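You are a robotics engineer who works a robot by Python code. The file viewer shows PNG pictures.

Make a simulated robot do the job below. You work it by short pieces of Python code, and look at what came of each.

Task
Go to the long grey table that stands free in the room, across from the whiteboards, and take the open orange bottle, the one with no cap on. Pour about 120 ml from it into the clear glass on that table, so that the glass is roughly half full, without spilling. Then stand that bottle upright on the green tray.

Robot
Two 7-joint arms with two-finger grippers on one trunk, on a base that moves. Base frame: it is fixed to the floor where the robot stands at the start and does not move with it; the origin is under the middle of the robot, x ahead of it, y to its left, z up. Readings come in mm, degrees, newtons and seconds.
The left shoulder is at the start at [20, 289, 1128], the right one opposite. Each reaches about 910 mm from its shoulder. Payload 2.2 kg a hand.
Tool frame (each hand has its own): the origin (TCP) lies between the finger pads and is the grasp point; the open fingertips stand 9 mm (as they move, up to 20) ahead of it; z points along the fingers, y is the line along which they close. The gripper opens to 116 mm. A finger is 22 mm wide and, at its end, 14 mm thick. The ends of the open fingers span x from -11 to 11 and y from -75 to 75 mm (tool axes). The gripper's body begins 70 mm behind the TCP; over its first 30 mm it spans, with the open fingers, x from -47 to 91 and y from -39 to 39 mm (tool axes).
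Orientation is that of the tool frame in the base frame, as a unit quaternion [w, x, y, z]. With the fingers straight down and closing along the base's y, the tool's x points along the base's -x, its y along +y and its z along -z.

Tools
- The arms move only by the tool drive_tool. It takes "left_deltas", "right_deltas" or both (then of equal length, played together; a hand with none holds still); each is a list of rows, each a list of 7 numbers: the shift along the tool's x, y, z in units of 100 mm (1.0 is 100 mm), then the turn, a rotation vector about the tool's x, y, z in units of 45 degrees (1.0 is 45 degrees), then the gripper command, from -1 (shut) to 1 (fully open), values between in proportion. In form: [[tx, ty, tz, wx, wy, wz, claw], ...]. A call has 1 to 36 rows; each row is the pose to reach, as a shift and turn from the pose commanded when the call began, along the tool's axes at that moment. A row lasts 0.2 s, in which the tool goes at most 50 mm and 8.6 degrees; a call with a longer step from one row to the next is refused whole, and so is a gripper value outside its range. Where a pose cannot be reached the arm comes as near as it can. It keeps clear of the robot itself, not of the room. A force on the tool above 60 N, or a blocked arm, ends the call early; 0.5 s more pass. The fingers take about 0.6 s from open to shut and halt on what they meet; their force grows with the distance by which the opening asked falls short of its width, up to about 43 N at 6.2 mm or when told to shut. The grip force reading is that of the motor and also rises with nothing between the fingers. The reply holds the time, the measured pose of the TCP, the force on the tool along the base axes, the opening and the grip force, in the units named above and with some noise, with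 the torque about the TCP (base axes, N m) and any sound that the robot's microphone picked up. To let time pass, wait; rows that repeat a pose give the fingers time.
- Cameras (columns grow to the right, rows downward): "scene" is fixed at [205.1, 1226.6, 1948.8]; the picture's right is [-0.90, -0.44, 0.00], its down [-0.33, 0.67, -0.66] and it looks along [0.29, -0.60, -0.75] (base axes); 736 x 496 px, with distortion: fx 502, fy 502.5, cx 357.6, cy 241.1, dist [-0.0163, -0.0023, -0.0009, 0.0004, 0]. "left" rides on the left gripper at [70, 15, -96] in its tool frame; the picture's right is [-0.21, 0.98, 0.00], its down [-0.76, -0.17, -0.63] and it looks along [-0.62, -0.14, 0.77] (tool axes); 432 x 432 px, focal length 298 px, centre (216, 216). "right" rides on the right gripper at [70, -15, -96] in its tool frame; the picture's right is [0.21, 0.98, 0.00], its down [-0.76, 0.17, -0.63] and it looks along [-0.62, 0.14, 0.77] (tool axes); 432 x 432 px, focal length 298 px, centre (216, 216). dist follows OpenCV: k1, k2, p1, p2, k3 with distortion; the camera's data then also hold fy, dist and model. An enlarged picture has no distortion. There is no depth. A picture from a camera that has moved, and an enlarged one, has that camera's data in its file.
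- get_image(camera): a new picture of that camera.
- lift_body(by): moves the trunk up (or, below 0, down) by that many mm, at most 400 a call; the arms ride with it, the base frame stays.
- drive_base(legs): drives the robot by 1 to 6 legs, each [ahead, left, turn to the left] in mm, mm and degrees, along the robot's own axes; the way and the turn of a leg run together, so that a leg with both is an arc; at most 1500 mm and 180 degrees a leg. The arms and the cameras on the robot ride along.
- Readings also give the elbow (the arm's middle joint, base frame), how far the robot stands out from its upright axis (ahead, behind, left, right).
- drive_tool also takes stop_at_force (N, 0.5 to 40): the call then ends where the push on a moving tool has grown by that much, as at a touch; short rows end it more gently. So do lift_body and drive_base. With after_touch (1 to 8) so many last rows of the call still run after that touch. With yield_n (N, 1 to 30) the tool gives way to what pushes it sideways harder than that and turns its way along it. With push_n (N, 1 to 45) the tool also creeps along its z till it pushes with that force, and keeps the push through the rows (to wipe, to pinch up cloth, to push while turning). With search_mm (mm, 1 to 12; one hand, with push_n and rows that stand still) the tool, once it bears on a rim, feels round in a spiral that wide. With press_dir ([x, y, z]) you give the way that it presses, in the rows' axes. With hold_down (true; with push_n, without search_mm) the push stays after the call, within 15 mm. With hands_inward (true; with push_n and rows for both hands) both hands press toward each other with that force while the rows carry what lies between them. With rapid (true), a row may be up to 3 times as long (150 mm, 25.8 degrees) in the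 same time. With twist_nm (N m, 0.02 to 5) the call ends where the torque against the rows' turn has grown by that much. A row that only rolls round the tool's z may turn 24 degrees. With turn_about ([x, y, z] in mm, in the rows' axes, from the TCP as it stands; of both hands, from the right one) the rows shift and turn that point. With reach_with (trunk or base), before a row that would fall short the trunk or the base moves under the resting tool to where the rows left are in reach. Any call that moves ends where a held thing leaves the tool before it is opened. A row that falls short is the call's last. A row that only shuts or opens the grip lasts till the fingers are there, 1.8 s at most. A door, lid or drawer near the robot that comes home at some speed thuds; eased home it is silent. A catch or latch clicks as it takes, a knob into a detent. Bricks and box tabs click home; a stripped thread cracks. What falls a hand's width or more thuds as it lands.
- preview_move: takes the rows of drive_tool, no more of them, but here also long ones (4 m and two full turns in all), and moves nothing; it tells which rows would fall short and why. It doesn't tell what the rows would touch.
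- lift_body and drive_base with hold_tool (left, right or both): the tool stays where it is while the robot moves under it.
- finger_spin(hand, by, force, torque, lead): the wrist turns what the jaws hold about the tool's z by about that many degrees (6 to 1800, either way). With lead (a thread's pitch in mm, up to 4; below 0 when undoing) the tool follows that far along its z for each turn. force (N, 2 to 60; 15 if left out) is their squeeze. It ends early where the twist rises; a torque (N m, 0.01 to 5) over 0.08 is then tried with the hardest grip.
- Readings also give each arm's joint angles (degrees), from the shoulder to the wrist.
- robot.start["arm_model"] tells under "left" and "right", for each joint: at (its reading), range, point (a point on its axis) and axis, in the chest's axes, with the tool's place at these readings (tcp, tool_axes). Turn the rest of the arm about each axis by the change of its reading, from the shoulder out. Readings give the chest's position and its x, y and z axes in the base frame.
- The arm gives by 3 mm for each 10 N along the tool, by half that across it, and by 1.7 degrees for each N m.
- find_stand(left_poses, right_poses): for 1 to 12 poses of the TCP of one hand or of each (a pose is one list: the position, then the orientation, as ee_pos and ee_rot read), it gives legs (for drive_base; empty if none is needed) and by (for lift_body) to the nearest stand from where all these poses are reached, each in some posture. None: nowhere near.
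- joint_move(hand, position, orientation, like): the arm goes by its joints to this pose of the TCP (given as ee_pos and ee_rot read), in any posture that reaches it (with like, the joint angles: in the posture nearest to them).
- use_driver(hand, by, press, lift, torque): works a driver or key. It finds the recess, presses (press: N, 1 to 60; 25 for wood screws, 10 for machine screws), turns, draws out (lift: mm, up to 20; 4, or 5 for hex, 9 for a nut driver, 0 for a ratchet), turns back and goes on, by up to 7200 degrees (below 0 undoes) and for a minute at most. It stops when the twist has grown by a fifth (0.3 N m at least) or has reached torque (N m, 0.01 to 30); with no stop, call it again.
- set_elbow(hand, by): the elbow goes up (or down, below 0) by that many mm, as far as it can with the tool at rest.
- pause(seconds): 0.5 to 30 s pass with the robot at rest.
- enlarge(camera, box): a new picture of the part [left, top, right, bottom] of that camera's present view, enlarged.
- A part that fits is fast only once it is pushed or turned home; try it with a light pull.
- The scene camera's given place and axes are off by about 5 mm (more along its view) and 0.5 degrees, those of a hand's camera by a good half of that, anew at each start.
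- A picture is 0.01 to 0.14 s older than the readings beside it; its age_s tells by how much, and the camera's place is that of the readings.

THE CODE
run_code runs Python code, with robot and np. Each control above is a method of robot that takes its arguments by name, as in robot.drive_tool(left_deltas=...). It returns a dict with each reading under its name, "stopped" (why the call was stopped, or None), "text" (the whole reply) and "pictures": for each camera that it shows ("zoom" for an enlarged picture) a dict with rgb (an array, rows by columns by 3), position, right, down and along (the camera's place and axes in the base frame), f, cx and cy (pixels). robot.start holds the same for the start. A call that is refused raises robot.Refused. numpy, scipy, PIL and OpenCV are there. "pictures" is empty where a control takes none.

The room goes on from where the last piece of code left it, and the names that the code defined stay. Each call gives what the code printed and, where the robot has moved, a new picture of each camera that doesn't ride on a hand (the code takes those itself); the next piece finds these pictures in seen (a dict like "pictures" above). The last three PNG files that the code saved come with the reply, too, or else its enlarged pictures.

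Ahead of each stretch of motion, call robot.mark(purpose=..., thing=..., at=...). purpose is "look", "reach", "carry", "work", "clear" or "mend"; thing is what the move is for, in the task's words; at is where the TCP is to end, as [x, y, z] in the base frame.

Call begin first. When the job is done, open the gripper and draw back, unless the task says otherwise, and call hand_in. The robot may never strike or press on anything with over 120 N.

Request:
begin()

```text
The code runs in /workdir/runs/start0.
time_s: 0.0
left_ee_pos: [480.8, 338.8, 1151.4]
left_ee_rot: [-0.001, 0.0, 1.0, -0.002]
left_wrist_force: [-0.2, 0.0, 0.6]
left_wrist_torque: [0.01, 0.01, 0.01]
left_finger_gap: 114.5
left_grip_force: 0.0
left_joint angles: [162.8, 3.6, -3.8, 95.7, -2.5, -66.8, -3.7]
left_elbow: [159.2, 311.5, 1465.8]
right_ee_pos: [398.4, -39.0, 1158.3]
right_ee_rot: [0.0, 0.0, 1.0, -0.001]
right_wrist_force: [0.6, -0.5, 0.3]
right_wrist_torque: [0.02, 0.0, 0.0]
right_finger_gap: 114.1
right_grip_force: 0.1
right_joint angles: [162.8, -2.8, 38.8, 97.4, -9.3, -67.5, 41.6]
right_elbow: [151.2, -249.8, 1465.7]
trunk travel left (down, up): [-271.0, 219.0]
robot x, y, heading: [-2.1, 0.6, -0.0]
stands out: [529.0, 274.0, 413.0, 353.0]
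chest position: [4.3, 0.4, 1126.5]
chest axes: [[1.0, 0.0, -0.0033], [0.0, 1.0, -0.0014], [0.0033, 0.0014, 1.0]]
at 0 s; pictures: scene
```

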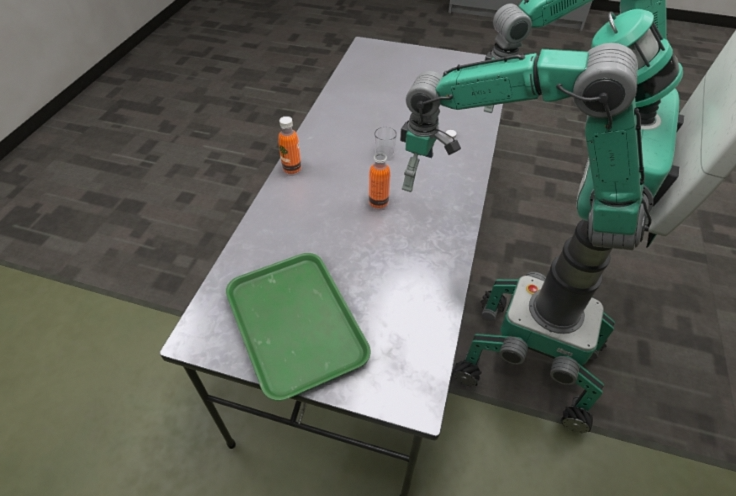

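```python
from PIL import Image
import json
print({k:(v if k not in('pictures','text') else '') for k,v in robot.start.items()})
def save(p,name):
    Image.fromarray(np.asarray(p['rgb']).astype(np.uint8)).save(name)
z1=robot.enlarge(camera='scene',box=[345,110,465,220])['pictures']['zoom']
print({k:v for k,v in z1.items() if k!='rgb'}, z1['rgb'].shape)
save(z1,'z1.png')
L=robot.get_image(camera='left')['pictures']['left']; save(L,'L.png')
R=robot.get_image(camera='right')['pictures']['right']; save(R,'R.png')
print({k:v for k,v in L.items() if k!='rgb'})
print({k:v for k,v in R.items() if k!='rgb'})
```

```text
{'stopped': None, 'text': '', 'time_s': 0.0, 'left_ee_pos': [480.8, 338.8, 1151.4], 'left_ee_rot': [-0.001, 0.0, 1.0, -0.002], 'left_wrist_force': [-0.2, 0.0, 0.6], 'left_wrist_torque': [0.01, 0.01, 0.01], 'left_finger_gap': 114.5, 'left_grip_force': 0.0, 'left_joint angles': [162.8, 3.6, -3.8, 95.7, -2.5, -66.8, -3.7], 'left_elbow': [159.2, 311.5, 1465.8], 'right_ee_pos': [398.4, -39.0, 1158.3], 'right_ee_rot': [0.0, 0.0, 1.0, -0.001], 'right_wrist_force': [0.6, -0.5, 0.3], 'right_wrist_torque': [0.02, 0.0, 0.0], 'right_finger_gap': 114.1, 'right_grip_force': 0.1, 'right_joint angles': [162.8, -2.8, 38.8, 97.4, -9.3, -67.5, 41.6], 'right_elbow': [151.2, -249.8, 1465.7], 'trunk travel left (down, up)': [-271.0, 219.0], 'robot x, y, heading': [-2.1, 0.6, -0.0], 'stands out': [529.0, 274.0, 413.0, 353.0], 'chest position': [4.3, 0.4, 1126.5], 'chest axes': [[1.0, 0.0, -0.0033], [0.0, 1.0, -0.0014], [0.0033, 0.0014, 1.0]], 'pictures': '', 'arm_model': {'left': {'at': [162.82, 3.64, -3.81, 95.73, -2.55, -66.76, -3.72], 'range': [[-66.0, 170.0], [-23.0, 147.0], [-147.0, 147.0], [2.0, 144.0], [-164.0, 164.0], [-115.0, 115.0], [-172.0, 172.0]], 'point': [[16.3, 214.1,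 1.4], [16.3, 287.0, 1.5], [48.2, 293.8, 105.7], [152.3, 311.7, 339.7], [263.1, 320.4, 326.6], [473.1, 334.1, 237.6], [473.4, 334.2, 182.6]], 'axis': [[0.0, -1.0, -0.0014], [-0.9563, -0.0004, 0.2922], [-0.2916, -0.0621, -0.9545], [-0.082, 0.9958, -0.0398], [-0.9191, -0.0601, 0.3894], [0.0648, -0.9979, -0.0011], [-0.0055, -0.0015, 1.0]], 'slides': [False, False, False, False, False, False, False], 'tcp': [474.3, 334.4, 30.0], 'tool_axes': [[-1.0, 0.0, -0.0055], [0.0, 1.0, 0.0015], [0.0055, 0.0015, -1.0]]}, 'right': {'at': [162.81, -2.85, 38.79, 97.35, -9.31, -67.55, 41.64], 'range': [[-66.0, 170.0], [-23.0, 147.0], [-147.0, 147.0], [2.0, 144.0], [-164.0, 164.0], [-115.0, 115.0], [-172.0, 172.0]], 'point': [[16.3, -217.2, 0.8], [16.3, -290.1, 0.7], [48.2, -284.8, 105.0], [145.6, -252.9, 340.4], [232.1, -182.8, 328.4], [390.4, -42.4, 242.3], [390.8, -42.3, 187.3]], 'axis': [[0.0, -1.0, -0.0014], [0.9563, 0.0004, -0.2924], [0.292, 0.0484, 0.9552], [-0.6104, 0.7783, 0.1472], [0.6929, 0.6147, -0.3769], [0.6644, -0.7473, 0.0026], [0.0058, 0.0016, -1.0]], 'slides': [False, False, False, False, False, False, False], 'tcp': [391.6, -42.0, 34.7], 'tool_axes': [[-1.0, 0.0, -0.0058], [0.0, 1.0, 0.0016], [0.0058, 0.0016, -1.0]]}}}
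{'position': array([ 205.1, 1226.6, 1948.8]), 'right': array([-0.8993, -0.4374,  0.    ]), 'down': array([-0.3279,  0.6742, -0.6618]), 'along': array([ 0.2895, -0.5951, -0.7497]), 'f': 2276.8, 'cx': 152.7, 'cy': 594.6, 'age_s': 0.114} (499, 736, 3)
{'position': array([ 411.7,  353.7, 1247.7]), 'right': array([ 0.2153,  0.9765, -0.0011]), 'down': array([ 0.7579, -0.1665,  0.6307]), 'along': array([ 0.6157, -0.1367, -0.776 ]), 'f': 298.1, 'cx': 216.0, 'cy': 216.0, 'age_s': 0.103}
{'position': array([ 329.3,  -53.5, 1254. ]), 'right': array([-2.149e-01,  9.766e-01, -3.000e-04]), 'down': array([0.7577, 0.1669, 0.631 ]), 'along': array([ 0.6163,  0.1354, -0.7758]), 'f': 298.1, 'cx': 216.0, 'cy': 216.0, 'age_s': 0.116}
at 0 s; pictures: z1.png, L.png, R.png
```

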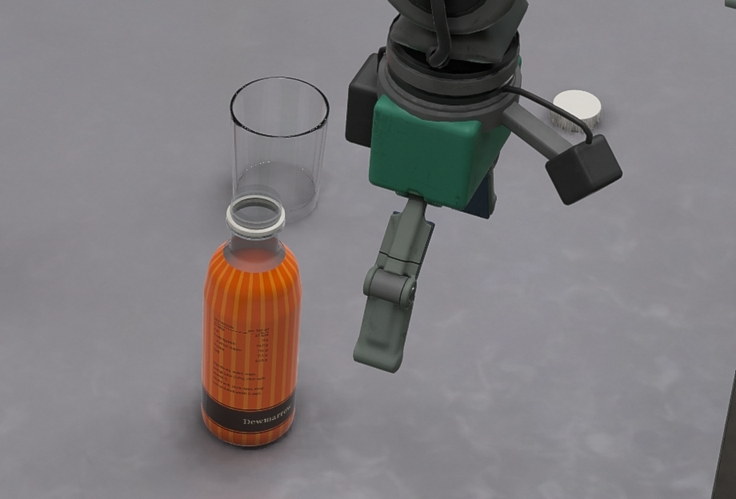

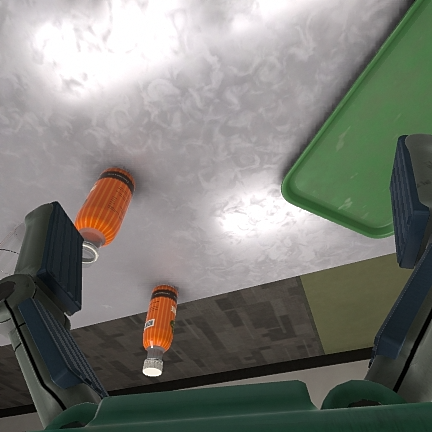

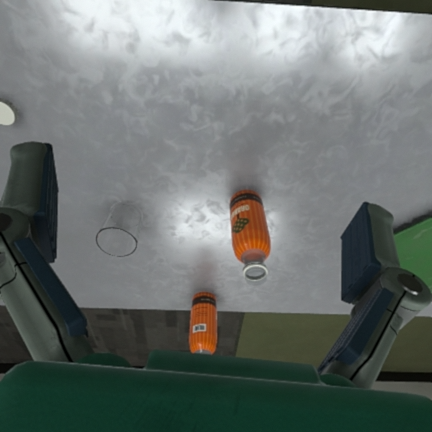

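```python
def zoom(cam,box,name):
    p=robot.enlarge(camera=cam,box=box)['pictures']['zoom']; save(p,name); print(name,p['rgb'].shape,p['f'],p['cx'],p['cy']); return p
zs=zoom('scene',[335,115,435,215],'zs.png')
zr1=zoom('right',[200,180,310,290],'zr1.png')
zr2=zoom('right',[80,190,160,270],'zr2.png')
```

```text
zs.png (499, 736, 3) 2507.0 231.0 629.5
zr1.png (432, 432, 3) 1170.7 62.8 141.4
zr2.png (432, 432, 3) 1609.7 734.4 140.4
at 0 s; pictures: zs.png, zr1.png, zr2.png
```

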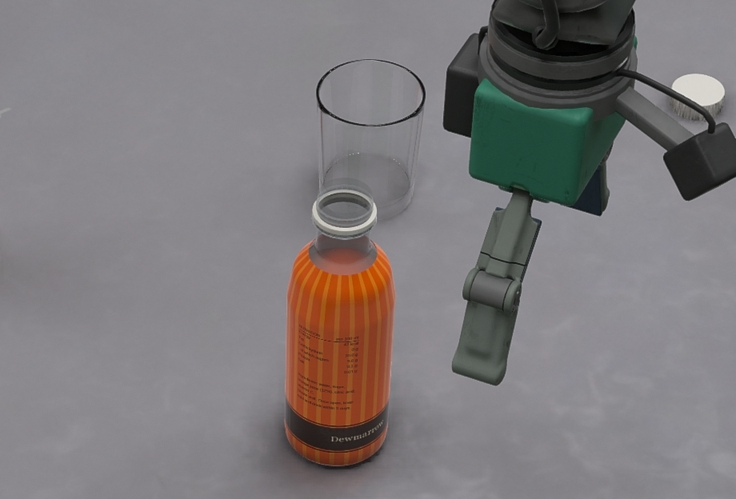

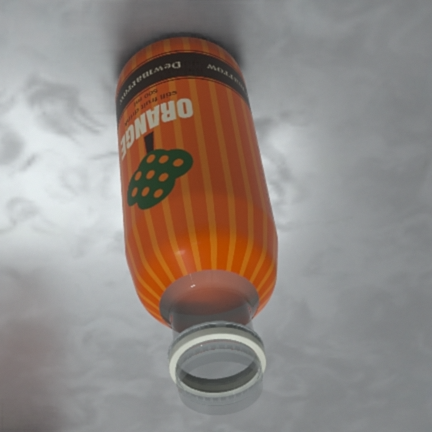

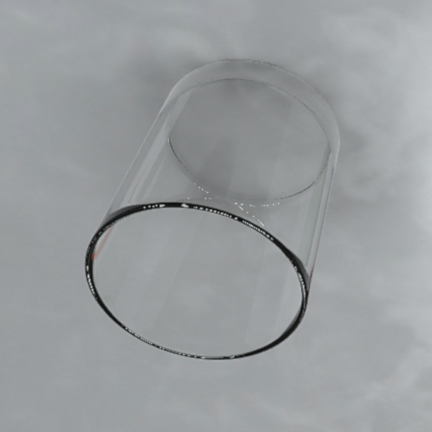

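```python
def ray(p,u,v):
    d=np.array(p['along'])+np.array(p['right'])*(u-p['cx'])/p['f']+np.array(p['down'])*(v-p['cy'])/p.get('fy',p['f'])
    return np.array(p['position'],float), d/np.linalg.norm(d)
def tri(*obs):
    A=np.zeros((3,3));b=np.zeros(3);rs=[]
    for p,u,v in obs:
        o,d=ray(p,u,v);M=np.eye(3)-np.outer(d,d);A+=M;b+=M@o;rs.append((o,M))
    X=np.linalg.solve(A,b)
    return X,[round(float(np.linalg.norm(M@(X-o))),1) for o,M in rs]
def proj(p,X):
    X=np.atleast_2d(X)-np.array(p['position']);z=X@np.array(p['along'])
    return np.c_[p['cx']+p['f']*(X@np.array(p['right']))/z,p['cy']+p.get('fy',p['f'])*(X@np.array(p['down']))/z]
def onz(p,u,v,z):
    o,d=ray(p,u,v);return o+d*(z-o[2])/d[2]
print('glass rim',tri((zs,371.5,92.5),(zr2,197,281)))
print('bottle ring',tri((zs,345,213),(zr1,218,362)))
zl1=zoom('left',[50,160,160,270],'zl1.png')
zs2=zoom('scene',[360,120,410,170],'zs2.png')
zs3=zoom('scene',[350,150,410,215],'zs3.png')
```

```text
glass rim (array([ 762.70605353, -155.40561036,  845.18327617]), [4.0, 4.0])
bottle ring (array([678.74112685,  86.69679249, 943.25750156]), [2.7, 2.7])
zl1.png (432, 432, 3) 1170.7 651.9 219.9
zs2.png (499, 736, 3) 5009.7 94.8 1207.6
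zs3.png (499, 736, 3) 3859.6 195.7 699.8
at 0 s; pictures: zl1.png, zs2.png, zs3.png
```

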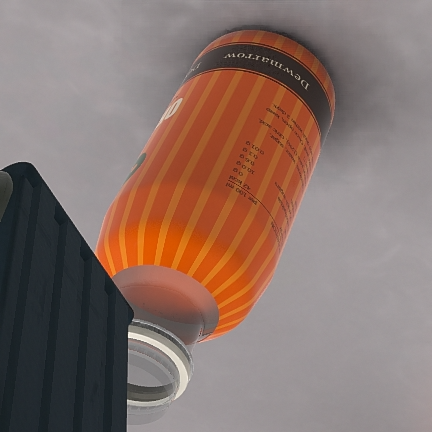

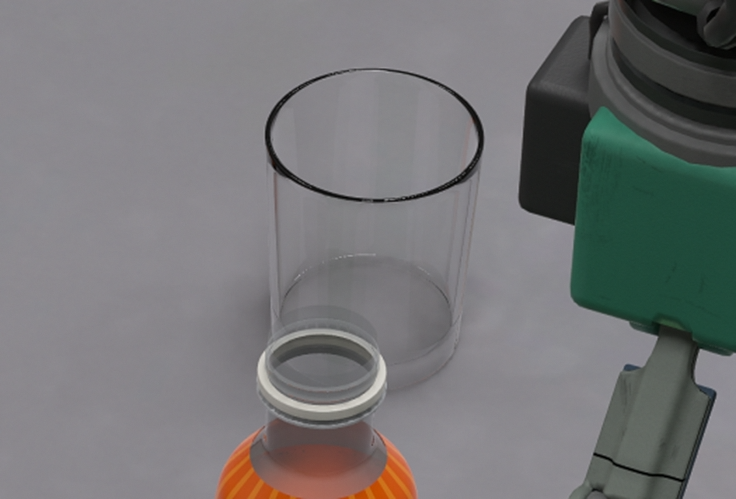

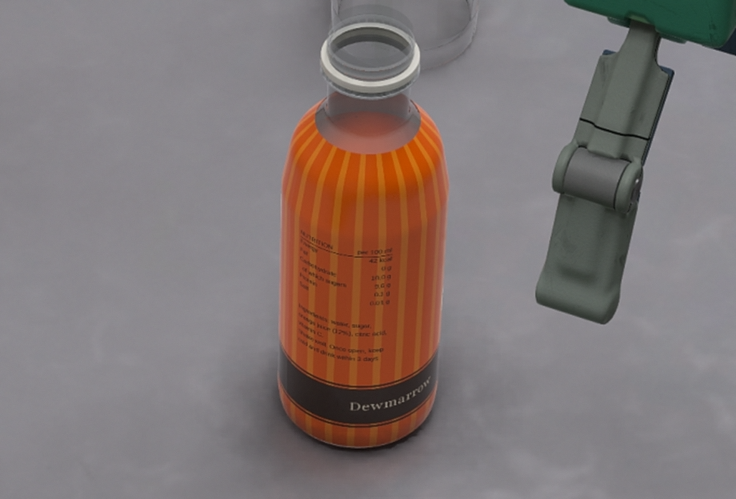

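```python
zt=zoom('scene',[200,235,400,410],'zt.png')
zlt=zoom('left',[260,100,420,260],'zlt.png')
zlb=zoom('left',[110,275,220,385],'zlb.png')
```

```text
zt.png (499, 736, 3) 1426.6 532.5 17.1
zlt.png (432, 432, 3) 804.8 -118.8 313.2
zlb.png (432, 432, 3) 1170.7 416.3 -231.7
at 0 s; pictures: zt.png, zlt.png, zlb.png
```

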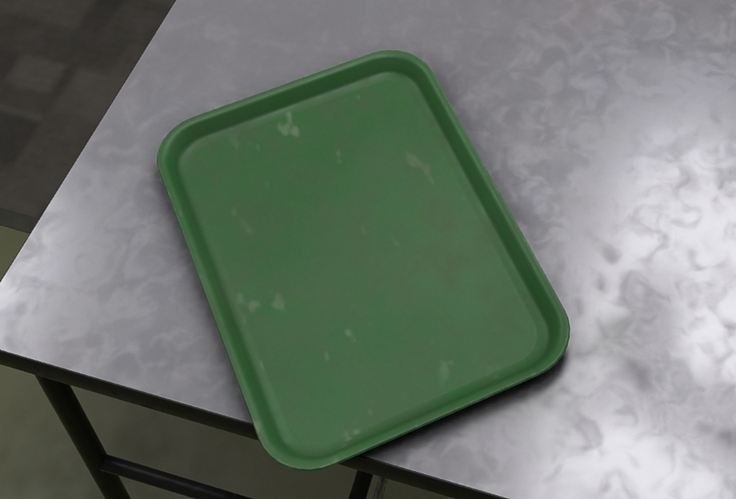

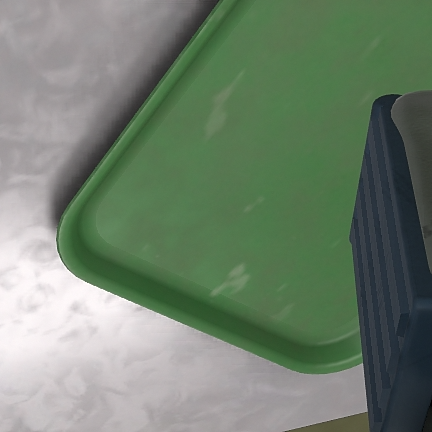

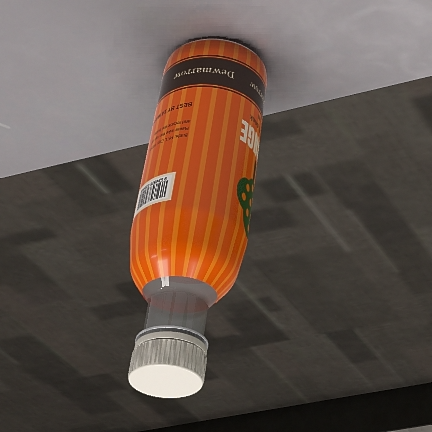

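```python
zsb=zoom('scene',[255,110,325,180],'zsb.png')
zrc=zoom('right',[0,80,72,152],'zrc.png')
zrm=zoom('right',[220,230,292,302],'zrm.png')
```

```text
zsb.png (499, 736, 3) 3576.6 850.0 934.1
zrc.png (432, 432, 3) 1788.5 1296.0 816.0
zrm.png (432, 432, 3) 1788.5 -24.0 -84.0
at 0 s; pictures: zsb.png, zrc.png, zrm.png
```

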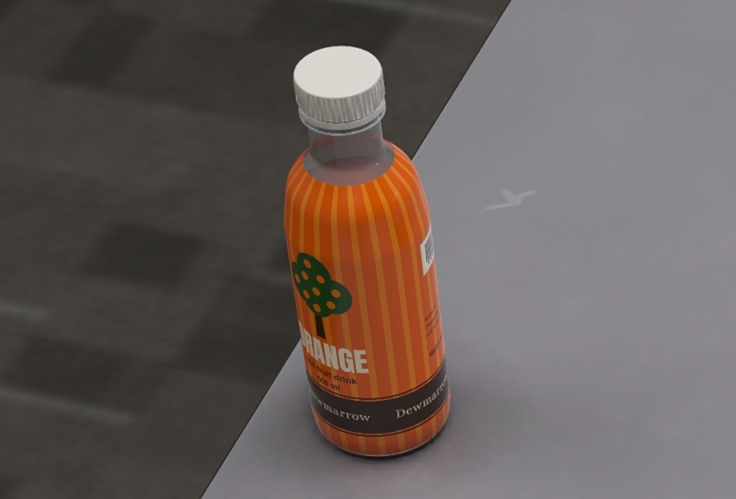

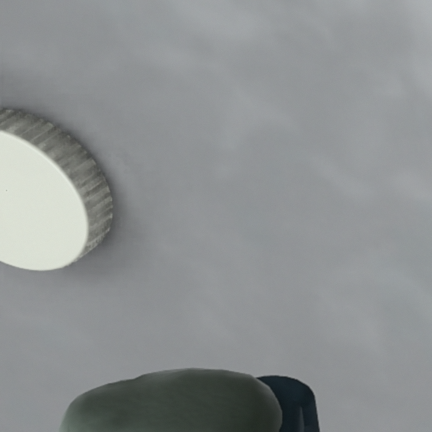

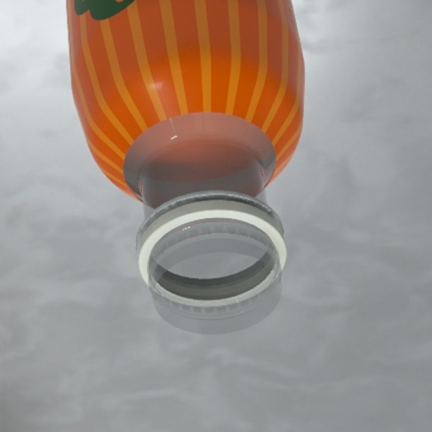

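```python
from scipy.optimize import least_squares
from scipy.spatial.transform import Rotation as Rot
import cv2
print('tray mark',tri((zt,289,124),(zlt,232,282)),tri((zt,338,157),(zlt,252,205)))
print('capped top',tri((zsb,338,72),(zlb,166,381)))
def corr(p,c):
    q=dict(p);Rm=Rot.from_rotvec(np.radians(c[3:6])).as_matrix()
    q['position']=np.array(p['position'])+c[:3]
    for k in('right','down','along'):q[k]=Rm@np.array(p[k])
    return q
def circ(c,r,n=200):
    t=np.linspace(0,2*np.pi,n);return np.array(c)+r*np.c_[np.cos(t),np.sin(t),0*t]
def cres(p,pts,c,r):
    P=proj(p,circ(c,r,720));out=[]
    for q in pts:
        d=P-np.array(q);i=np.argmin((d**2).sum(1));i=min(max(i,1),718);t=P[i+1]-P[i-1];t/=np.linalg.norm(t)
        out.append((d[i,0]*t[1]-d[i,1]*t[0]))
    return np.array(out)
def big(p,box,s,name):
    im=Image.fromarray(p['rgb'].astype(np.uint8)).crop(box);im=im.resize((im.width*s,im.height*s),Image.BICUBIC);im.save(name)
big(zs2,(240,280,420,499),4,'a.png');big(zrm,(110,100,320,350),3,'b.png');big(zr2,(60,40,360,380),3,'c.png')
```

```text
tray mark (array([823.20497854, 531.57193117, 765.2047641 ]), [1.4, 1.4]) (array([758.13721493, 542.99405993, 761.85868258]), [0.5, 0.5])
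capped top (array([1030.82548774,   74.36880936,  965.34639918]), [3.8, 3.8])
at 0 s; pictures: a.png, b.png, c.png
```

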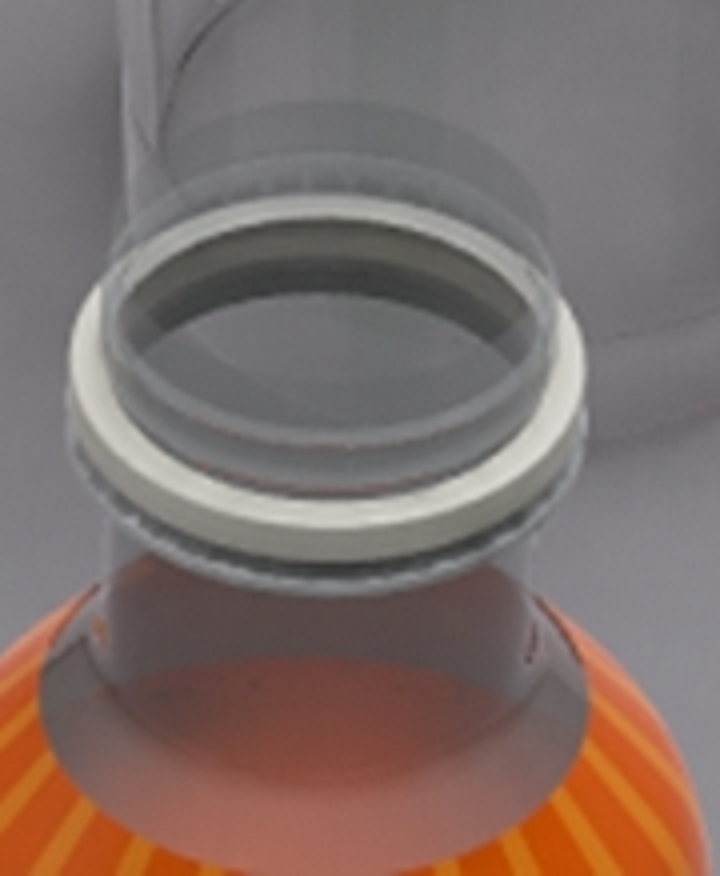

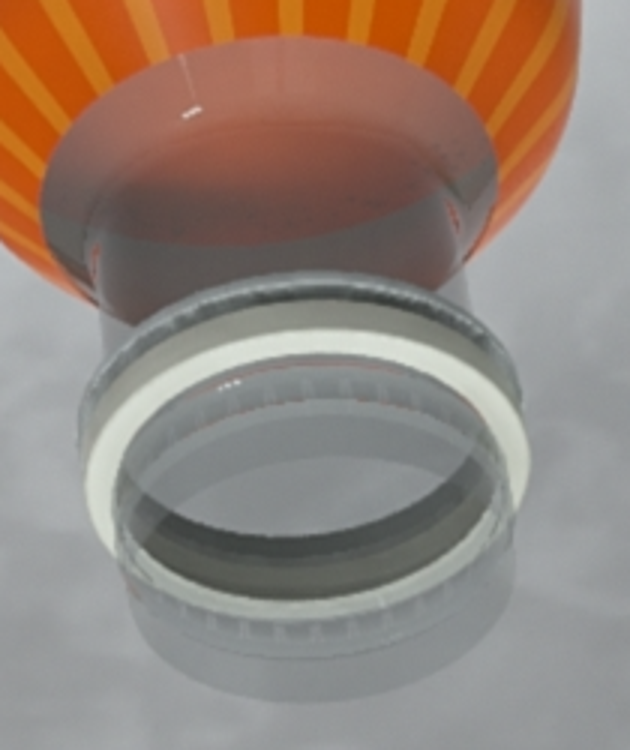

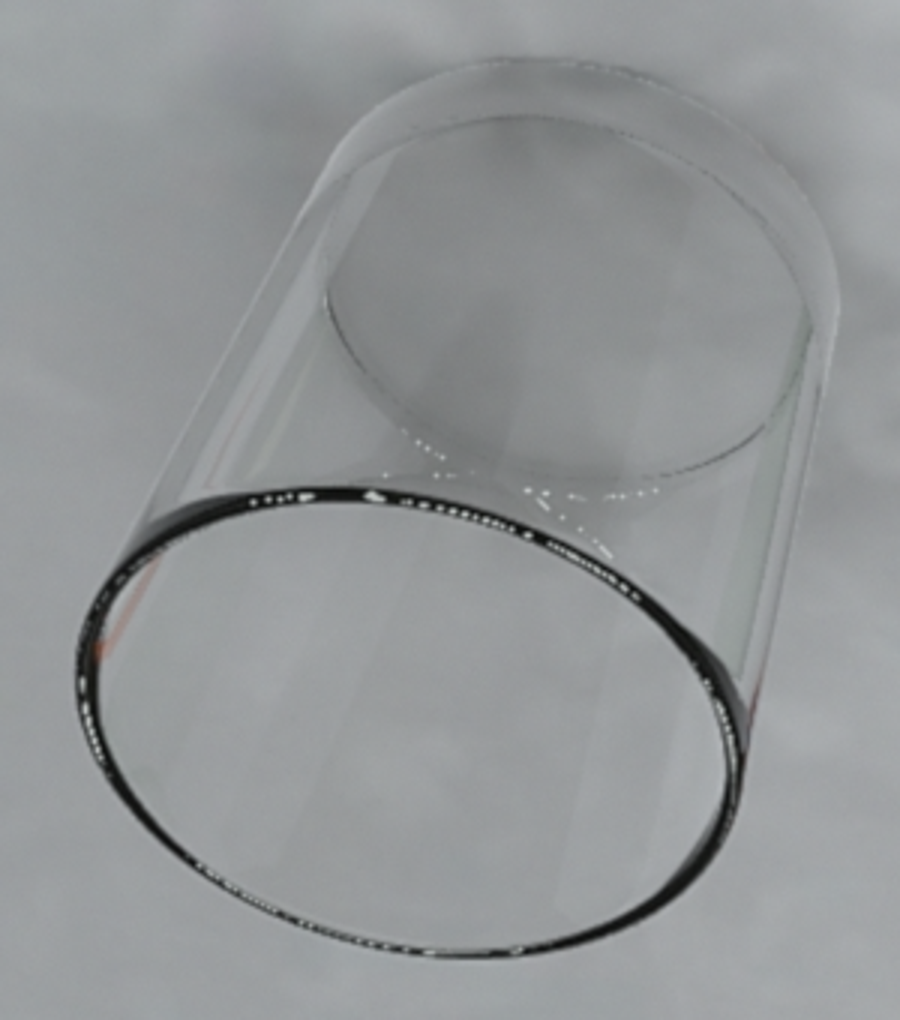

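```python
A=lambda pts:[(240+u/4,280+v/4) for u,v in pts]
B=lambda pts:[(110+u/3,100+v/3) for u,v in pts]
C=lambda pts:[(60+u/3,40+v/3) for u,v in pts]
names=['bx','by','ringz','ringr','mz','mr','sz','sr','tz','br','gx','gy','gz','gr','giz','gir','gor']
x0=np.r_[np.zeros(18),679,87,943,20,955,17,920,22,760,30,762,-155,845,38,770,33,36, 823,531,763,758,543,1031,74,965]
def res(x):
    cs,cl,cr=x[:6],x[6:12],x[12:18];v=dict(zip(names,x[18:]));e=x[18+len(names):]
    r=[cs[:3]/5,cs[3:]/0.4,cl[:3]/2,cl[3:]/0.25,cr[:3]/2,cr[3:]/0.25]
    b=lambda z:(v['bx'],v['by'],z);g=lambda z:(v['gx'],v['gy'],z)
    S2,S3,RM,R1,R2,L1=corr(zs2,cs),corr(zs3,cs),corr(zrm,cr),corr(zr1,cr),corr(zr2,cr),corr(zl1,cl)
    r+=[cres(S2,A([(70,365),(330,196),(585,365),(330,525)]),b(v['ringz']),v['ringr']),
        cres(RM,B([(85,480),(310,328),(530,470),(300,620)]),b(v['ringz']),v['ringr']),
        cres(L1,[(188,375),(160,340),(145,408)],b(v['ringz']),v['ringr'])/2,
        cres(S2,A([(335,100),(118,235),(550,235)]),b(v['mz']),v['mr']),
        cres(RM,B([(310,702),(128,590),(515,565),(340,455)]),b(v['mz']),v['mr']),
        cres(S2,A([(40,695),(588,705),(320,872)]),b(v['sz']),v['sr']),
        cres(RM,B([(40,210),(280,37),(498,185)]),b(v['sz']),v['sr']),
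        cres(L1,[(150,265),(220,315)],b(v['sz']),v['sr']),
        cres(S3,[(355,449),(310,438),(405,436)],b(v['tz']+2),v['br'])/2,cres(R1,[(175,37)],b(v['tz']+2),v['br'])/2,cres(L1,[(262,30)],b(v['tz']+2),v['br'])/2,
        cres(R2,C([(87,680),(350,494),(640,600),(735,770),(480,954),(200,868)]),g(v['gz']),v['gr']),
        cres(S2,[(268,135),(370,69),(483,137),(375,199)],g(v['gz']),v['gr']),
        cres(R2,C([(326,290),(520,116),(700,165),(812,330),(700,468),(420,440)]),g(v['giz']),v['gir']),
        cres(S2,[(370,254),(300,278),(440,288)],g(v['giz']),v['gir']),
        cres(R2,C([(540,58),(720,122),(838,300),(350,140)]),g(v['tz']),v['gor']),
        cres(S2,[(400,389),(440,372),(461,335)],g(v['tz']),v['gor'])/2]
    for X,o1,o2 in[(e[:3],(zt,289,124),(zlt,232,282)),((e[3],e[4],e[2]),(zt,338,157),(zlt,252,205)),(e[5:8],(zsb,338,72),(zlb,166,381))]:
        r+=[(proj(corr(o1[0],cs),X)[0]-o1[1:])/2,(proj(corr(o2[0],cl),X)[0]-o2[1:])/2]
    return np.concatenate(r)
s=least_squares(res,x0,diff_step=None);x=s.x
print(s.cost,np.round(x[:18].reshape(3,6),2));V=dict(zip(names,x[18:]));print({k:round(a,1) for k,a in V.items()},x[18+len(names):])
cov=np.linalg.inv(s.jac.T@s.jac);print(dict(zip(names,np.round(np.sqrt(np.diag(cov))[18:],1))))
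cs,cl,cr=x[:6],x[6:12],x[12:18]
# silhouette of the bottle: distance of rays from the axis
def sil(p,u,v,c):
    o,d=ray(p,u,v);t=-((o[:2]-c)@d[:2])/(d[:2]@d[:2]);X=o+t*d;return round(np.linalg.norm(X[:2]-c),1),round(X[2]-V['tz'],1)
bc=np.array([V['bx'],V['by']])
for u,v in[(280,200),(449,200),(279,300),(443,300),(278,380),(438,380),(290,145),(441,145),(302,120),(430,120)]:print(sil(corr(zs3,cs),u,v,bc),end=' ')
print()
for u,v in[(116,100),(246,90),(121,180),(264,170),(126,250),(278,250),(140,298),(272,292)]:print(sil(corr(zr1,cr),u,v,bc),end=' ')
print()
for u,v in[(185,150),(400,72),(548,345),(295,452)]:print(onz(corr(zt,cs),u,v,V['tz']+3))
S=robot.start['pictures']['scene']
for u,v in[(161,354),(438,436),(356,37),(502,100)]:print('table',onz(corr(S,cs),u,v,V['tz']))
print('cap',onz(corr(zs,cs),698,90,V['tz']+17))
```

```text
32.980901164182995 [[ 0.71  0.58  1.08  0.44  0.02  0.12]
 [ 0.87 -0.78 -2.    0.04  0.15  0.08]
 [-0.98  0.69  1.83  0.24  0.06  0.03]]
{'bx': np.float64(684.6), 'by': np.float64(92.9), 'ringz': np.float64(937.5), 'ringr': np.float64(20.2), 'mz': np.float64(949.3), 'mr': np.float64(17.0), 'sz': np.float64(903.3), 'sr': np.float64(21.8), 'tz': np.float64(742.1), 'br': np.float64(34.3), 'gx': np.float64(771.4), 'gy': np.float64(-153.8), 'gz': np.float64(833.0), 'gr': np.float64(38.7), 'giz': np.float64(751.3), 'gir': np.float64(32.3), 'gor': np.float64(34.6)} [ 832.11021018  536.24681387  748.85871291  764.38692246  547.52727974
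 1039.80038684   73.5108081   953.88096318]
{'bx': np.float64(2.4), 'by': np.float64(2.0), 'ringz': np.float64(2.4), 'ringr': np.float64(0.1), 'mz': np.float64(2.4), 'mr': np.float64(0.1), 'sz': np.float64(2.5), 'sr': np.float64(0.2), 'tz': np.float64(3.7), 'br': np.float64(1.1), 'gx': np.float64(3.1), 'gy': np.float64(2.8), 'gz': np.float64(3.3), 'gr': np.float64(0.2), 'giz': np.float64(3.7), 'gir': np.float64(0.3), 'gor': np.float64(0.4)}
(np.float64(35.9), np.float64(115.9)) (np.float64(35.3), np.float64(119.1)) (np.float64(35.6), np.float64(58.3)) (np.float64(35.4), np.float64(61.8)) (np.float64(35.4), np.float64(10.1)) (np.float64(35.3), np.float64(13.7)) (np.float64(32.2), np.float64(146.3)) (np.float64(30.6), np.float64(149.0)) (np.float64(27.4), np.float64(159.8)) (np.float64(25.5), np.float64(162.1)) 
(np.float64(34.9), np.float64(8.4)) (np.float64(34.7), np.float64(15.4)) (np.float64(35.0), np.float64(74.3)) (np.float64(35.3), np.float64(80.9)) (np.float64(34.8), np.float64(123.8)) (np.float64(34.0), np.float64(135.8)) (np.float64(29.9), np.float64(154.2)) (np.float64(27.8), np.float64(159.8)) 
[913.61118328 608.32547488 745.11815137]
[764.33671774 420.48363748 745.11815137]
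[478.66334563 644.8838498  745.11815137]
[634.73052384 837.27234438 745.11815137]
table [967.94459323 872.84148312 742.11815137]
table [228.33655576 753.50495437 742.11815137]
table [1263.94041432 -910.02221366  742.11815137]
table [ 469.51654769 -688.83318597  742.11815137]
cap [ 582.46434868 -357.44786126  759.11815137]
at 0 s; pictures: none, as the robot has not moved
```

```python
for u,v in[(468,382),(490,312),(575,428),(231,445),(297,420)]:print('floor',onz(corr(S,cs),u,v,0).round())
AM=robot.start['arm_model']['left']
def fk(q,M=AM):
    Rm=np.eye(3);t=np.zeros(3);pts=[]
    for i in range(7):
        p=np.array(M['point'][i]);a=np.array(M['axis'][i]);a=a/np.linalg.norm(a)
        pts.append(Rm@p+t)
        Ri=Rot.from_rotvec(a*np.radians(q[i]-M['at'][i])).as_matrix()
        t=t+Rm@(p-Ri@p);Rm=Rm@Ri
    return Rm@np.array(M['tcp'])+t,Rm@np.array(M['tool_axes']).T,np.array(pts)
def ik(P,Rm,q0,chest):
    rg=np.array(AM['range'])
    def f(q):
        p,r,_=fk(q);return np.r_[p+chest-P,200*Rot.from_matrix(r@Rm.T).as_rotvec(),0.02*(q-q0)]
    s=least_squares(f,np.clip(q0,rg[:,0]+1,rg[:,1]-1),bounds=(rg[:,0],rg[:,1]));return s.x,np.linalg.norm(s.fun[:6])
def Rg(yaw,th):
    y,t=np.radians([yaw,th]);h=np.array([np.cos(y),np.sin(y),0]);z=np.cos(t)*h-np.sin(t)*np.array([0,0,1.]);yy=np.array([-np.sin(y),np.cos(y),0])
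    return np.c_[np.cross(yy,z),yy,z]
def q2R(q):return Rot.from_quat([q[1],q[2],q[3],q[0]]).as_matrix()
def R2q(Rm):
    q=Rot.from_matrix(Rm).as_quat();return [q[3],q[0],q[1],q[2]]
TH=20;GH=88
def pourpose(lip,yaw,phi,L=207-GH,rl=17):
    y=np.radians(yaw);h=np.array([np.cos(y),np.sin(y),0]);d=np.array([np.sin(y),-np.cos(y),0])
    Rr=Rot.from_rotvec(h*np.radians(phi)).as_matrix()
    return np.array(lip)-Rr@(L*np.array([0,0,1.])+rl*d),Rr@Rg(yaw,TH)
for ahead in(0,130,160):
  chest=np.array([6+ahead,3,1123]);q=np.array(AM['at']);print('ahead',ahead)
  G=np.array([685,93,744+GH]);R0=Rg(-22,TH)
  seq=[('pre',G-110*R0[:,2],R0),('g',G,R0),('lift',G+[0,0,50],R0)]+[('p%d'%ph,*pourpose([771,-150,860+max(0,70-ph)*1.8],-42,ph)) for ph in(30,60,80,100)]+[('tray',np.array([705,590,880]),Rg(28,TH))]
  for n,P,Rm in seq:
    q,e=ik(P,Rm,q,chest);print(n,P.round(),q.round(),round(e,1),'elbow',(fk(q)[2][3]+chest).round(),'wrist',(fk(q)[2][5]+chest).round())
print(robot.find_stand(left_poses=[list(map(float,np.r_[P,R2q(Rm)])) for n,P,Rm in seq])['text'])
```

```text
floor [207. 199.   0.]
floor [ 222. -173.    0.]
floor [-225.  200.   -0.]
floor [939. 840.   0.]
floor [762. 647.   0.]
ahead 0
pre [589. 132. 870.] [118.  -1.  13. 114. -11.  63. -10.] 0.0 elbow [ 358.  275. 1267.] wrist [408. 205. 941.]
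g [685  93 832] [107.  -5.  14.  89. -10.  49.  -9.] 0.0 elbow [ 377.  250. 1204.] wrist [504. 166. 903.]
lift [685  93 882] [114.  -4.  15.  93.  -9.  47.  -9.] 0.0 elbow [ 364.  253. 1247.] wrist [504. 166. 953.]
p30 [821. -95. 837.] [ 70. -18.  95.  11. -48.  -1. -89.] 22.4 elbow [ 339.  148. 1011.] wrist [631.  16. 906.]
p60 [846. -67. 833.] [ 69. -17.  79.  10. -61.  10. -88.] 35.4 elbow [ 338.  155. 1001.] wrist [630.  30. 886.]
p80 [851. -61. 856.] [  70.  -17.   71.   10.  -57.   16. -102.] 34.8 elbow [ 339.  155. 1002.] wrist [631.  30. 888.]
p100 [847. -65. 897.] [  72.  -18.   64.   10.  -55.   22. -116.] 26.9 elbow [ 340.  152. 1009.] wrist [633.  24. 902.]
tray [705 590 880] [  73.   18.  121.    2.    1.   25. -114.] 119.9 elbow [ 366.  378. 1038.] wrist [665. 498. 938.]
ahead 130
pre [589. 132. 870.] [118.  -7.  13. 135.  -6.  86. -11.] 0.0 elbow [ 484.  237. 1268.] wrist [408. 205. 941.]
g [685  93 832] [113.  -9.  14. 114.  -5.  70. -10.] 0.0 elbow [ 494.  224. 1235.] wrist [504. 166. 903.]
lift [685  93 882] [121.  -8.  16. 119.  -4.  67. -10.] 0.0 elbow [ 476.  230. 1283.] wrist [504. 166. 953.]
p30 [821. -95. 837.] [101. -23.  15.  68.  -5.  39. -39.] 0.0 elbow [ 484.  140. 1160.] wrist [652.   9. 899.]
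p60 [846. -67. 833.] [ 96. -23.  12.  63.   2.  47. -72.] 0.0 elbow [ 486.  142. 1130.] wrist [660.  18. 869.]
p80 [851. -61. 856.] [ 96. -23.  12.  63.   3.  54. -91.] 0.0 elbow [ 486.  142. 1130.] wrist [660.  18. 868.]
p100 [847. -65. 897.] [  99.  -23.   13.   66.    2.   61. -110.] 0.0 elbow [ 485.  141. 1147.] wrist [656.  14. 885.]
tray [705 590 880] [119.  64.  21. 107.  -2.  57. -50.] 0.0 elbow [ 315.  612. 1182.] wrist [533. 498. 951.]
ahead 160
pre [589. 132. 870.] [117. -10.  14. 139.  -4.  91. -10.] 0.0 elbow [ 514.  220. 1261.] wrist [408. 205. 941.]
g [685  93 832] [113. -11.  14. 119.  -3.  75.  -9.] 0.0 elbow [ 521.  211. 1237.] wrist [504. 166. 903.]
lift [685  93 882] [121. -10.  16. 124.  -2.  72.  -9.] 0.0 elbow [ 502.  218. 1286.] wrist [504. 166. 953.]
p30 [821. -95. 837.] [104. -23.  17.  76.  -3.  44. -42.] 0.0 elbow [ 511.  139. 1177.] wrist [652.   9. 899.]
p60 [846. -67. 833.] [ 99. -23.  14.  71.   3.  53. -73.] 0.0 elbow [ 515.  141. 1148.] wrist [660.  18. 869.]
p80 [851. -61. 856.] [ 99. -23.  14.  71.   4.  60. -93.] 0.0 elbow [ 515.  141. 1147.] wrist [660.  18. 868.]
p100 [847. -65. 897.] [ 102.  -23.   16.   74.    3.   66. -111.] 0.0 elbow [ 513.  140. 1164.] wrist [656.  14. 885.]
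tray [705 590 880] [123.  69.  18. 112.  -5.  59. -53.] 0.0 elbow [ 317.  626. 1177.] wrist [533. 498. 951.]
legs: [[150.0, -150.0, 0.0]]
by: 0.0
at 0 s; pictures: scene
```

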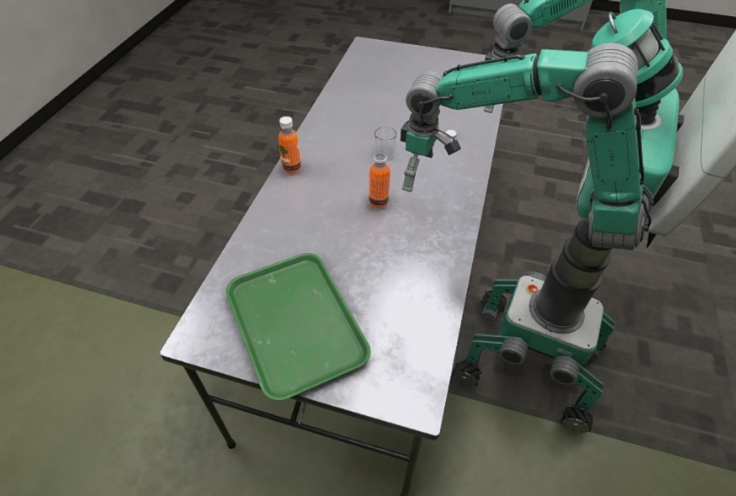

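```python
chest=np.array([136,-127,1123]);q=np.array(AM['at'])
R0=Rg(-12,TH)
seq=[('pre',G-100*R0[:,2],R0),('g',G,R0),('lift',G+[0,0,50],R0)]+[('p%d'%ph,*pourpose([771,-150,860+max(0,70-ph)*1.8],-30,ph)) for ph in(30,60,80,100)]+[('tray',np.array([705,590,880]),Rg(35,TH))]
ok=True
for n,P,Rm in seq:
    q,e=ik(P,Rm,q,chest);ok&=e<1;print(n,P.round(),q.round(),round(e,1),'elbow',(fk(q)[2][3]+chest).round(),'wrist',(fk(q)[2][5]+chest).round())
if ok:
    robot.mark(purpose='reach',thing='the long grey table with the open orange bottle',at=[611,209,1151])
    r=robot.drive_base(legs=[[130,-130,0]]);print(r['text'])
    L2=robot.get_image(camera='left')['pictures']['left']; save(L2,'L.png')
    R2=robot.get_image(camera='right')['pictures']['right']; save(R2,'R.png')
```

```text
pre [593. 113. 866.] [116.  13.   8. 138. -14.  87. -18.] 0.0 elbow [ 486.  235. 1254.] wrist [402. 153. 937.]
g [685  93 832] [112.  10.  11. 119. -11.  74. -16.] 0.0 elbow [ 498.  215. 1230.] wrist [494. 134. 903.]
lift [685  93 882] [120.  10.  11. 124.  -9.  70. -16.] 0.0 elbow [ 478.  220. 1279.] wrist [494. 134. 953.]
p30 [808. -86. 837.] [108. -16.  10.  87.   1.  53. -37.] 0.0 elbow [ 492.   52. 1203.] wrist [621. -19. 899.]
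p60 [827. -53. 833.] [104. -23.  -0.  83.  10.  60. -59.] 0.0 elbow [ 485.   18. 1174.] wrist [627.  -9. 869.]
p80 [831. -46. 856.] [104. -23.  -0.  83.  13.  66. -79.] 0.0 elbow [ 485.   18. 1173.] wrist [627.  -9. 868.]
p100 [828. -51. 897.] [106. -23.   2.  85.  13.  73. -99.] 0.0 elbow [ 482.   17. 1190.] wrist [624. -14. 885.]
tray [705 590 880] [123.  63.  10.  91.  -3.  45. -41.] 0.0 elbow [ 310.  482. 1193.] wrist [545. 478. 951.]
time_s: 2.2
left_ee_pos: [615.4, 205.1, 1152.3]
left_ee_rot: [0.0, 0.002, 1.0, 0.0]
left_wrist_force: [0.7, -0.7, 0.5]
left_wrist_torque: [0.02, 0.0, 0.01]
left_finger_gap: 114.5
left_grip_force: 0.0
left_joint angles: [162.8, 3.7, -3.8, 95.7, -2.5, -66.9, -3.7]
left_elbow: [292.4, 182.3, 1464.2]
right_ee_pos: [531.5, -171.6, 1159.6]
right_ee_rot: [-0.001, 0.002, 1.0, 0.0]
right_wrist_force: [0.6, -0.5, 0.7]
right_wrist_torque: [-0.01, 0.0, 0.0]
right_finger_gap: 114.1
right_grip_force: 0.0
right_joint angles: [162.8, -2.8, 38.7, 97.4, -9.3, -67.6, 41.6]
right_elbow: [280.9, -380.8, 1465.7]
trunk travel left (down, up): [-271.0, 219.0]
robot x, y, heading: [129.1, -134.7, -0.3]
stands out: [529.0, 286.0, 412.0, 353.0]
chest position: [136.2, -128.3, 1127.9]
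chest axes: [[1.0, -0.0039, -0.0031], [0.0039, 1.0, -0.0009], [0.0031, 0.0009, 1.0]]
at 2 s; pictures: scene, L.png, R.png
```

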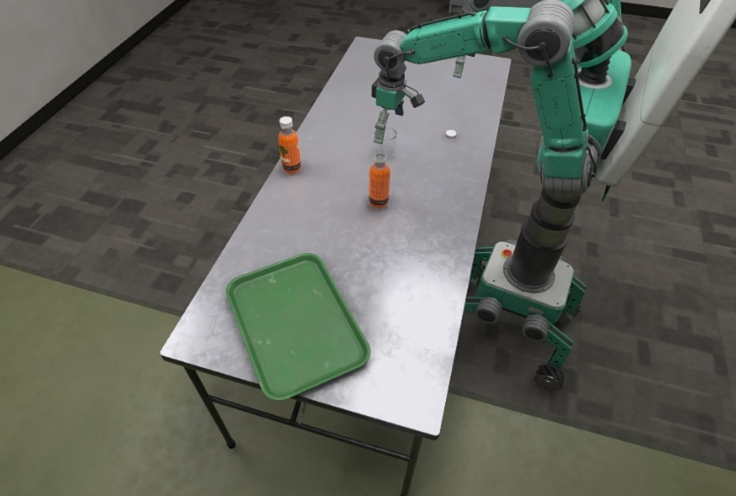

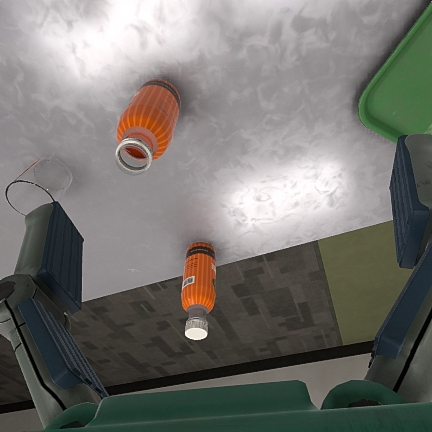

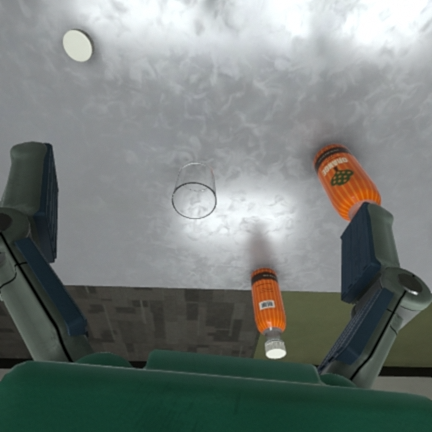

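```python
def over(p,circles,name,s=2):
    im=cv2.resize(np.ascontiguousarray(p['rgb'].astype(np.uint8)),None,fx=s,fy=s,interpolation=cv2.INTER_CUBIC)
    for P in circles:
        for u,v in proj(p,P):cv2.circle(im,(int(u*s),int(v*s)),1,(0,255,255),-1)
    Image.fromarray(im).save(name)
def model(V):
    b=lambda z:(V['bx'],V['by'],z);g=lambda z:(V['gx'],V['gy'],z)
    return [circ(b(V['ringz']),V['ringr'],30),circ(b(V['mz']),V['mr'],30),circ(b(V['sz']),V['sr'],30),circ(b(V['tz']+2),V['br'],30),circ(g(V['gz']),V['gr'],30),circ(g(V['giz']),V['gir'],30),circ(g(V['tz']),V['gor'],30)]
yl=zoom('left',[95,70,205,180],'t.png');yr=zoom('right',[157,153,229,225],'t.png');ylg=zoom('left',[0,145,80,225],'t.png')
over(corr(yl,cl),model(V),'a.png');over(corr(yr,cr),model(V),'b.png');over(corr(ylg,cl),model(V),'c.png')
```

```text
t.png (432, 432, 3) 1170.7 475.2 573.4
t.png (432, 432, 3) 1788.5 354.0 378.0
t.png (432, 432, 3) 1609.7 1166.4 383.4
at 2 s; pictures: a.png, b.png, c.png
```

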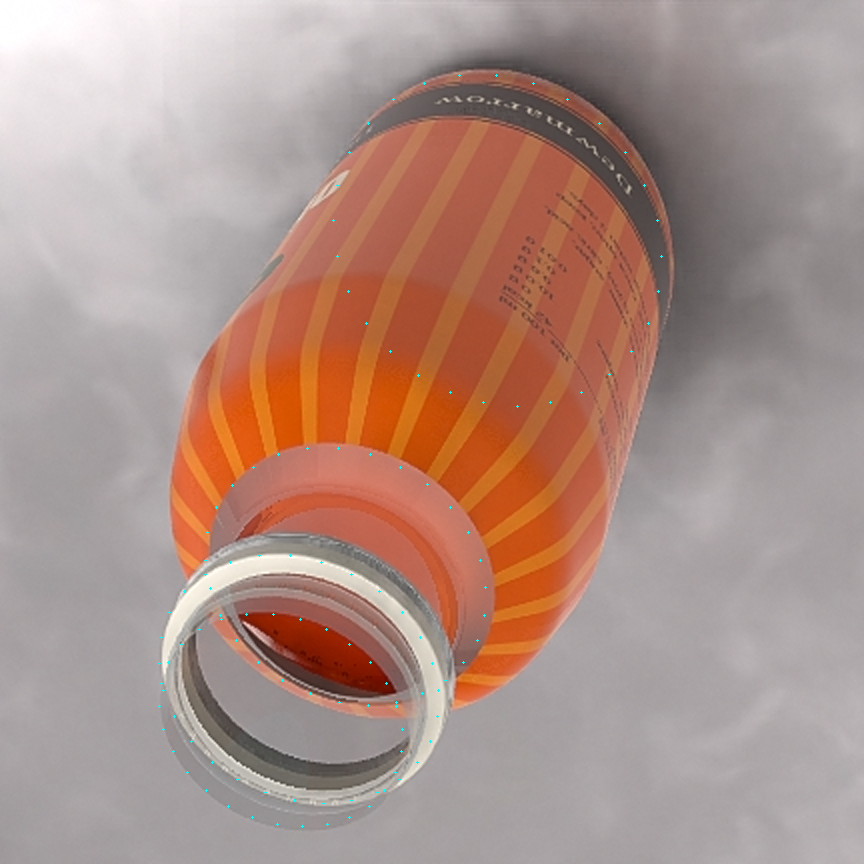

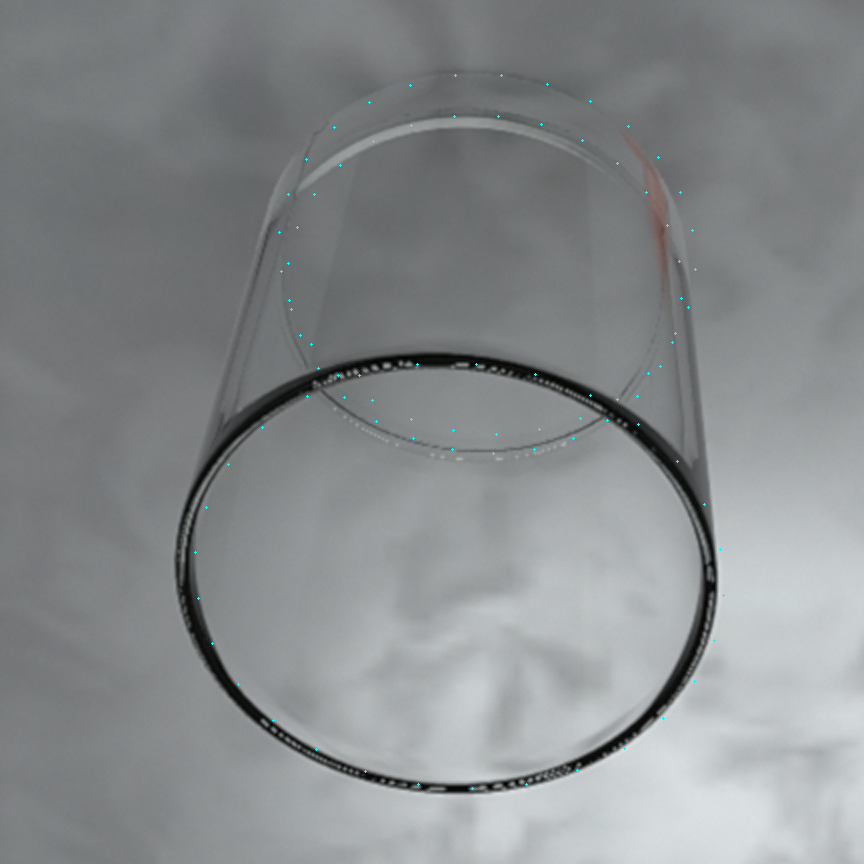

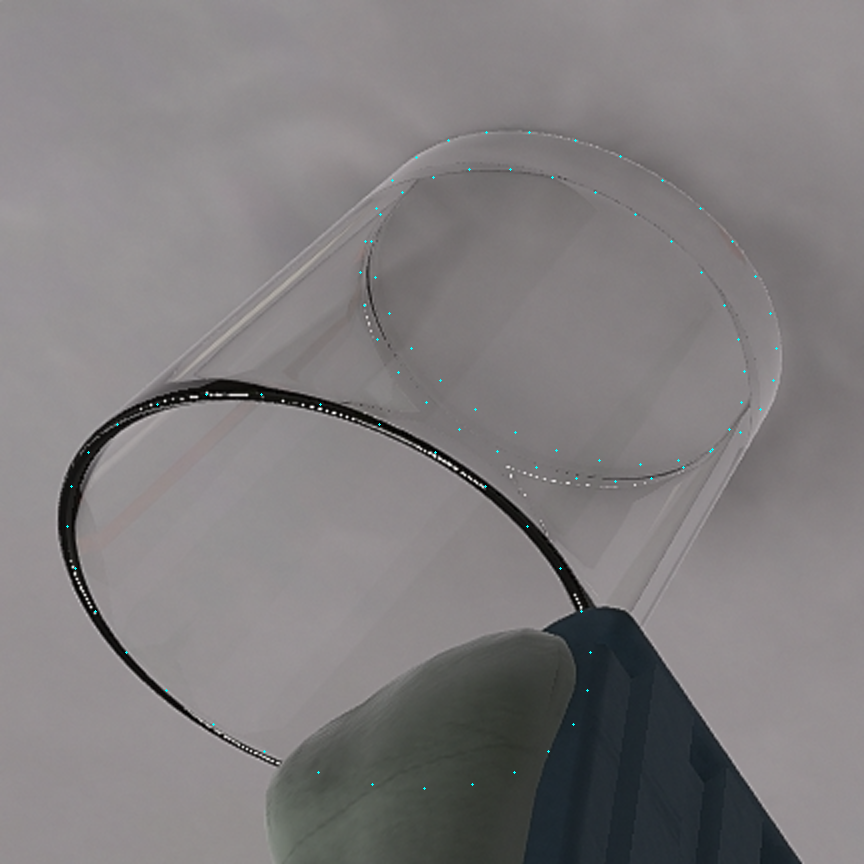

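```python
from scipy.spatial.transform import Slerp
cmdP=np.array(r['left_ee_pos'],float);cmdR=q2R(r['left_ee_rot'])
def rows_of(poses,grip):
    g=np.broadcast_to(grip,len(poses))
    return [[*map(float,cmdR.T@(P-cmdP)/100),*map(float,np.degrees(Rot.from_matrix(cmdR.T@Rm).as_rotvec())/45),float(gi)] for (P,Rm),gi in zip(poses,g)]
def brief(r):
    print('t',r['time_s'],'stop',r['stopped'],'pos',r['left_ee_pos'],'F',r['left_wrist_force'],'T',r['left_wrist_torque'],'gap',r['left_finger_gap'],r['left_grip_force'],'q',r['left_joint angles'],'elb',r['left_elbow'],'chest',r['chest position'])
def go(poses,grip,show=True,**kw):
    global cmdP,cmdR,r
    r=robot.drive_tool(left_deltas=rows_of(poses,grip),**kw)
    if r['stopped']: cmdP=np.array(r['left_ee_pos'],float);cmdR=q2R(r['left_ee_rot'])
    else: cmdP,cmdR=np.array(poses[-1][0],float),poses[-1][1]
    if show:
        brief(r);print('  err',(np.array(r['left_ee_pos'])-poses[-1][0]).round(1),np.degrees(Rot.from_matrix(q2R(r['left_ee_rot'])@poses[-1][1].T).as_rotvec()).round(2))
    return r
def ease(n):
    t=np.arange(1,n+1)/n;return t*t*(3-2*t)
def bez(pts,t):
    pts=[np.array(p,float) for p in pts]
    while len(pts)>1:pts=[a*(1-t)+b*t for a,b in zip(pts,pts[1:])]
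    return pts[0]
def slerp(Ra,Rb,t):return Ra@Rot.from_rotvec(t*Rot.from_matrix(Ra.T@Rb).as_rotvec()).as_matrix()
G=np.array([V['bx'],V['by'],V['tz']+GH]);R0=Rg(-14,TH)
pre=G-80*R0[:,2]
path=[(bez([cmdP,[585,165,1030],pre-60*R0[:,2],pre],t),slerp(cmdR,R0,min(1,t*1.05))) for t in ease(16)]
pv=robot.preview_move(left_deltas=rows_of(path,1));print(pv['text'])
more=[(G,R0),(G+[0,0,50],R0)]+[pourpose([771,-150,860+max(0,70-ph)*1.8],-25,ph) for ph in(30,45,60,70,80,90,100)]
print(robot.preview_move(left_deltas=rows_of(path+more,1))['text'])
```

```text
every row is in reach
every row is in reach
at 2 s; pictures: scene
```

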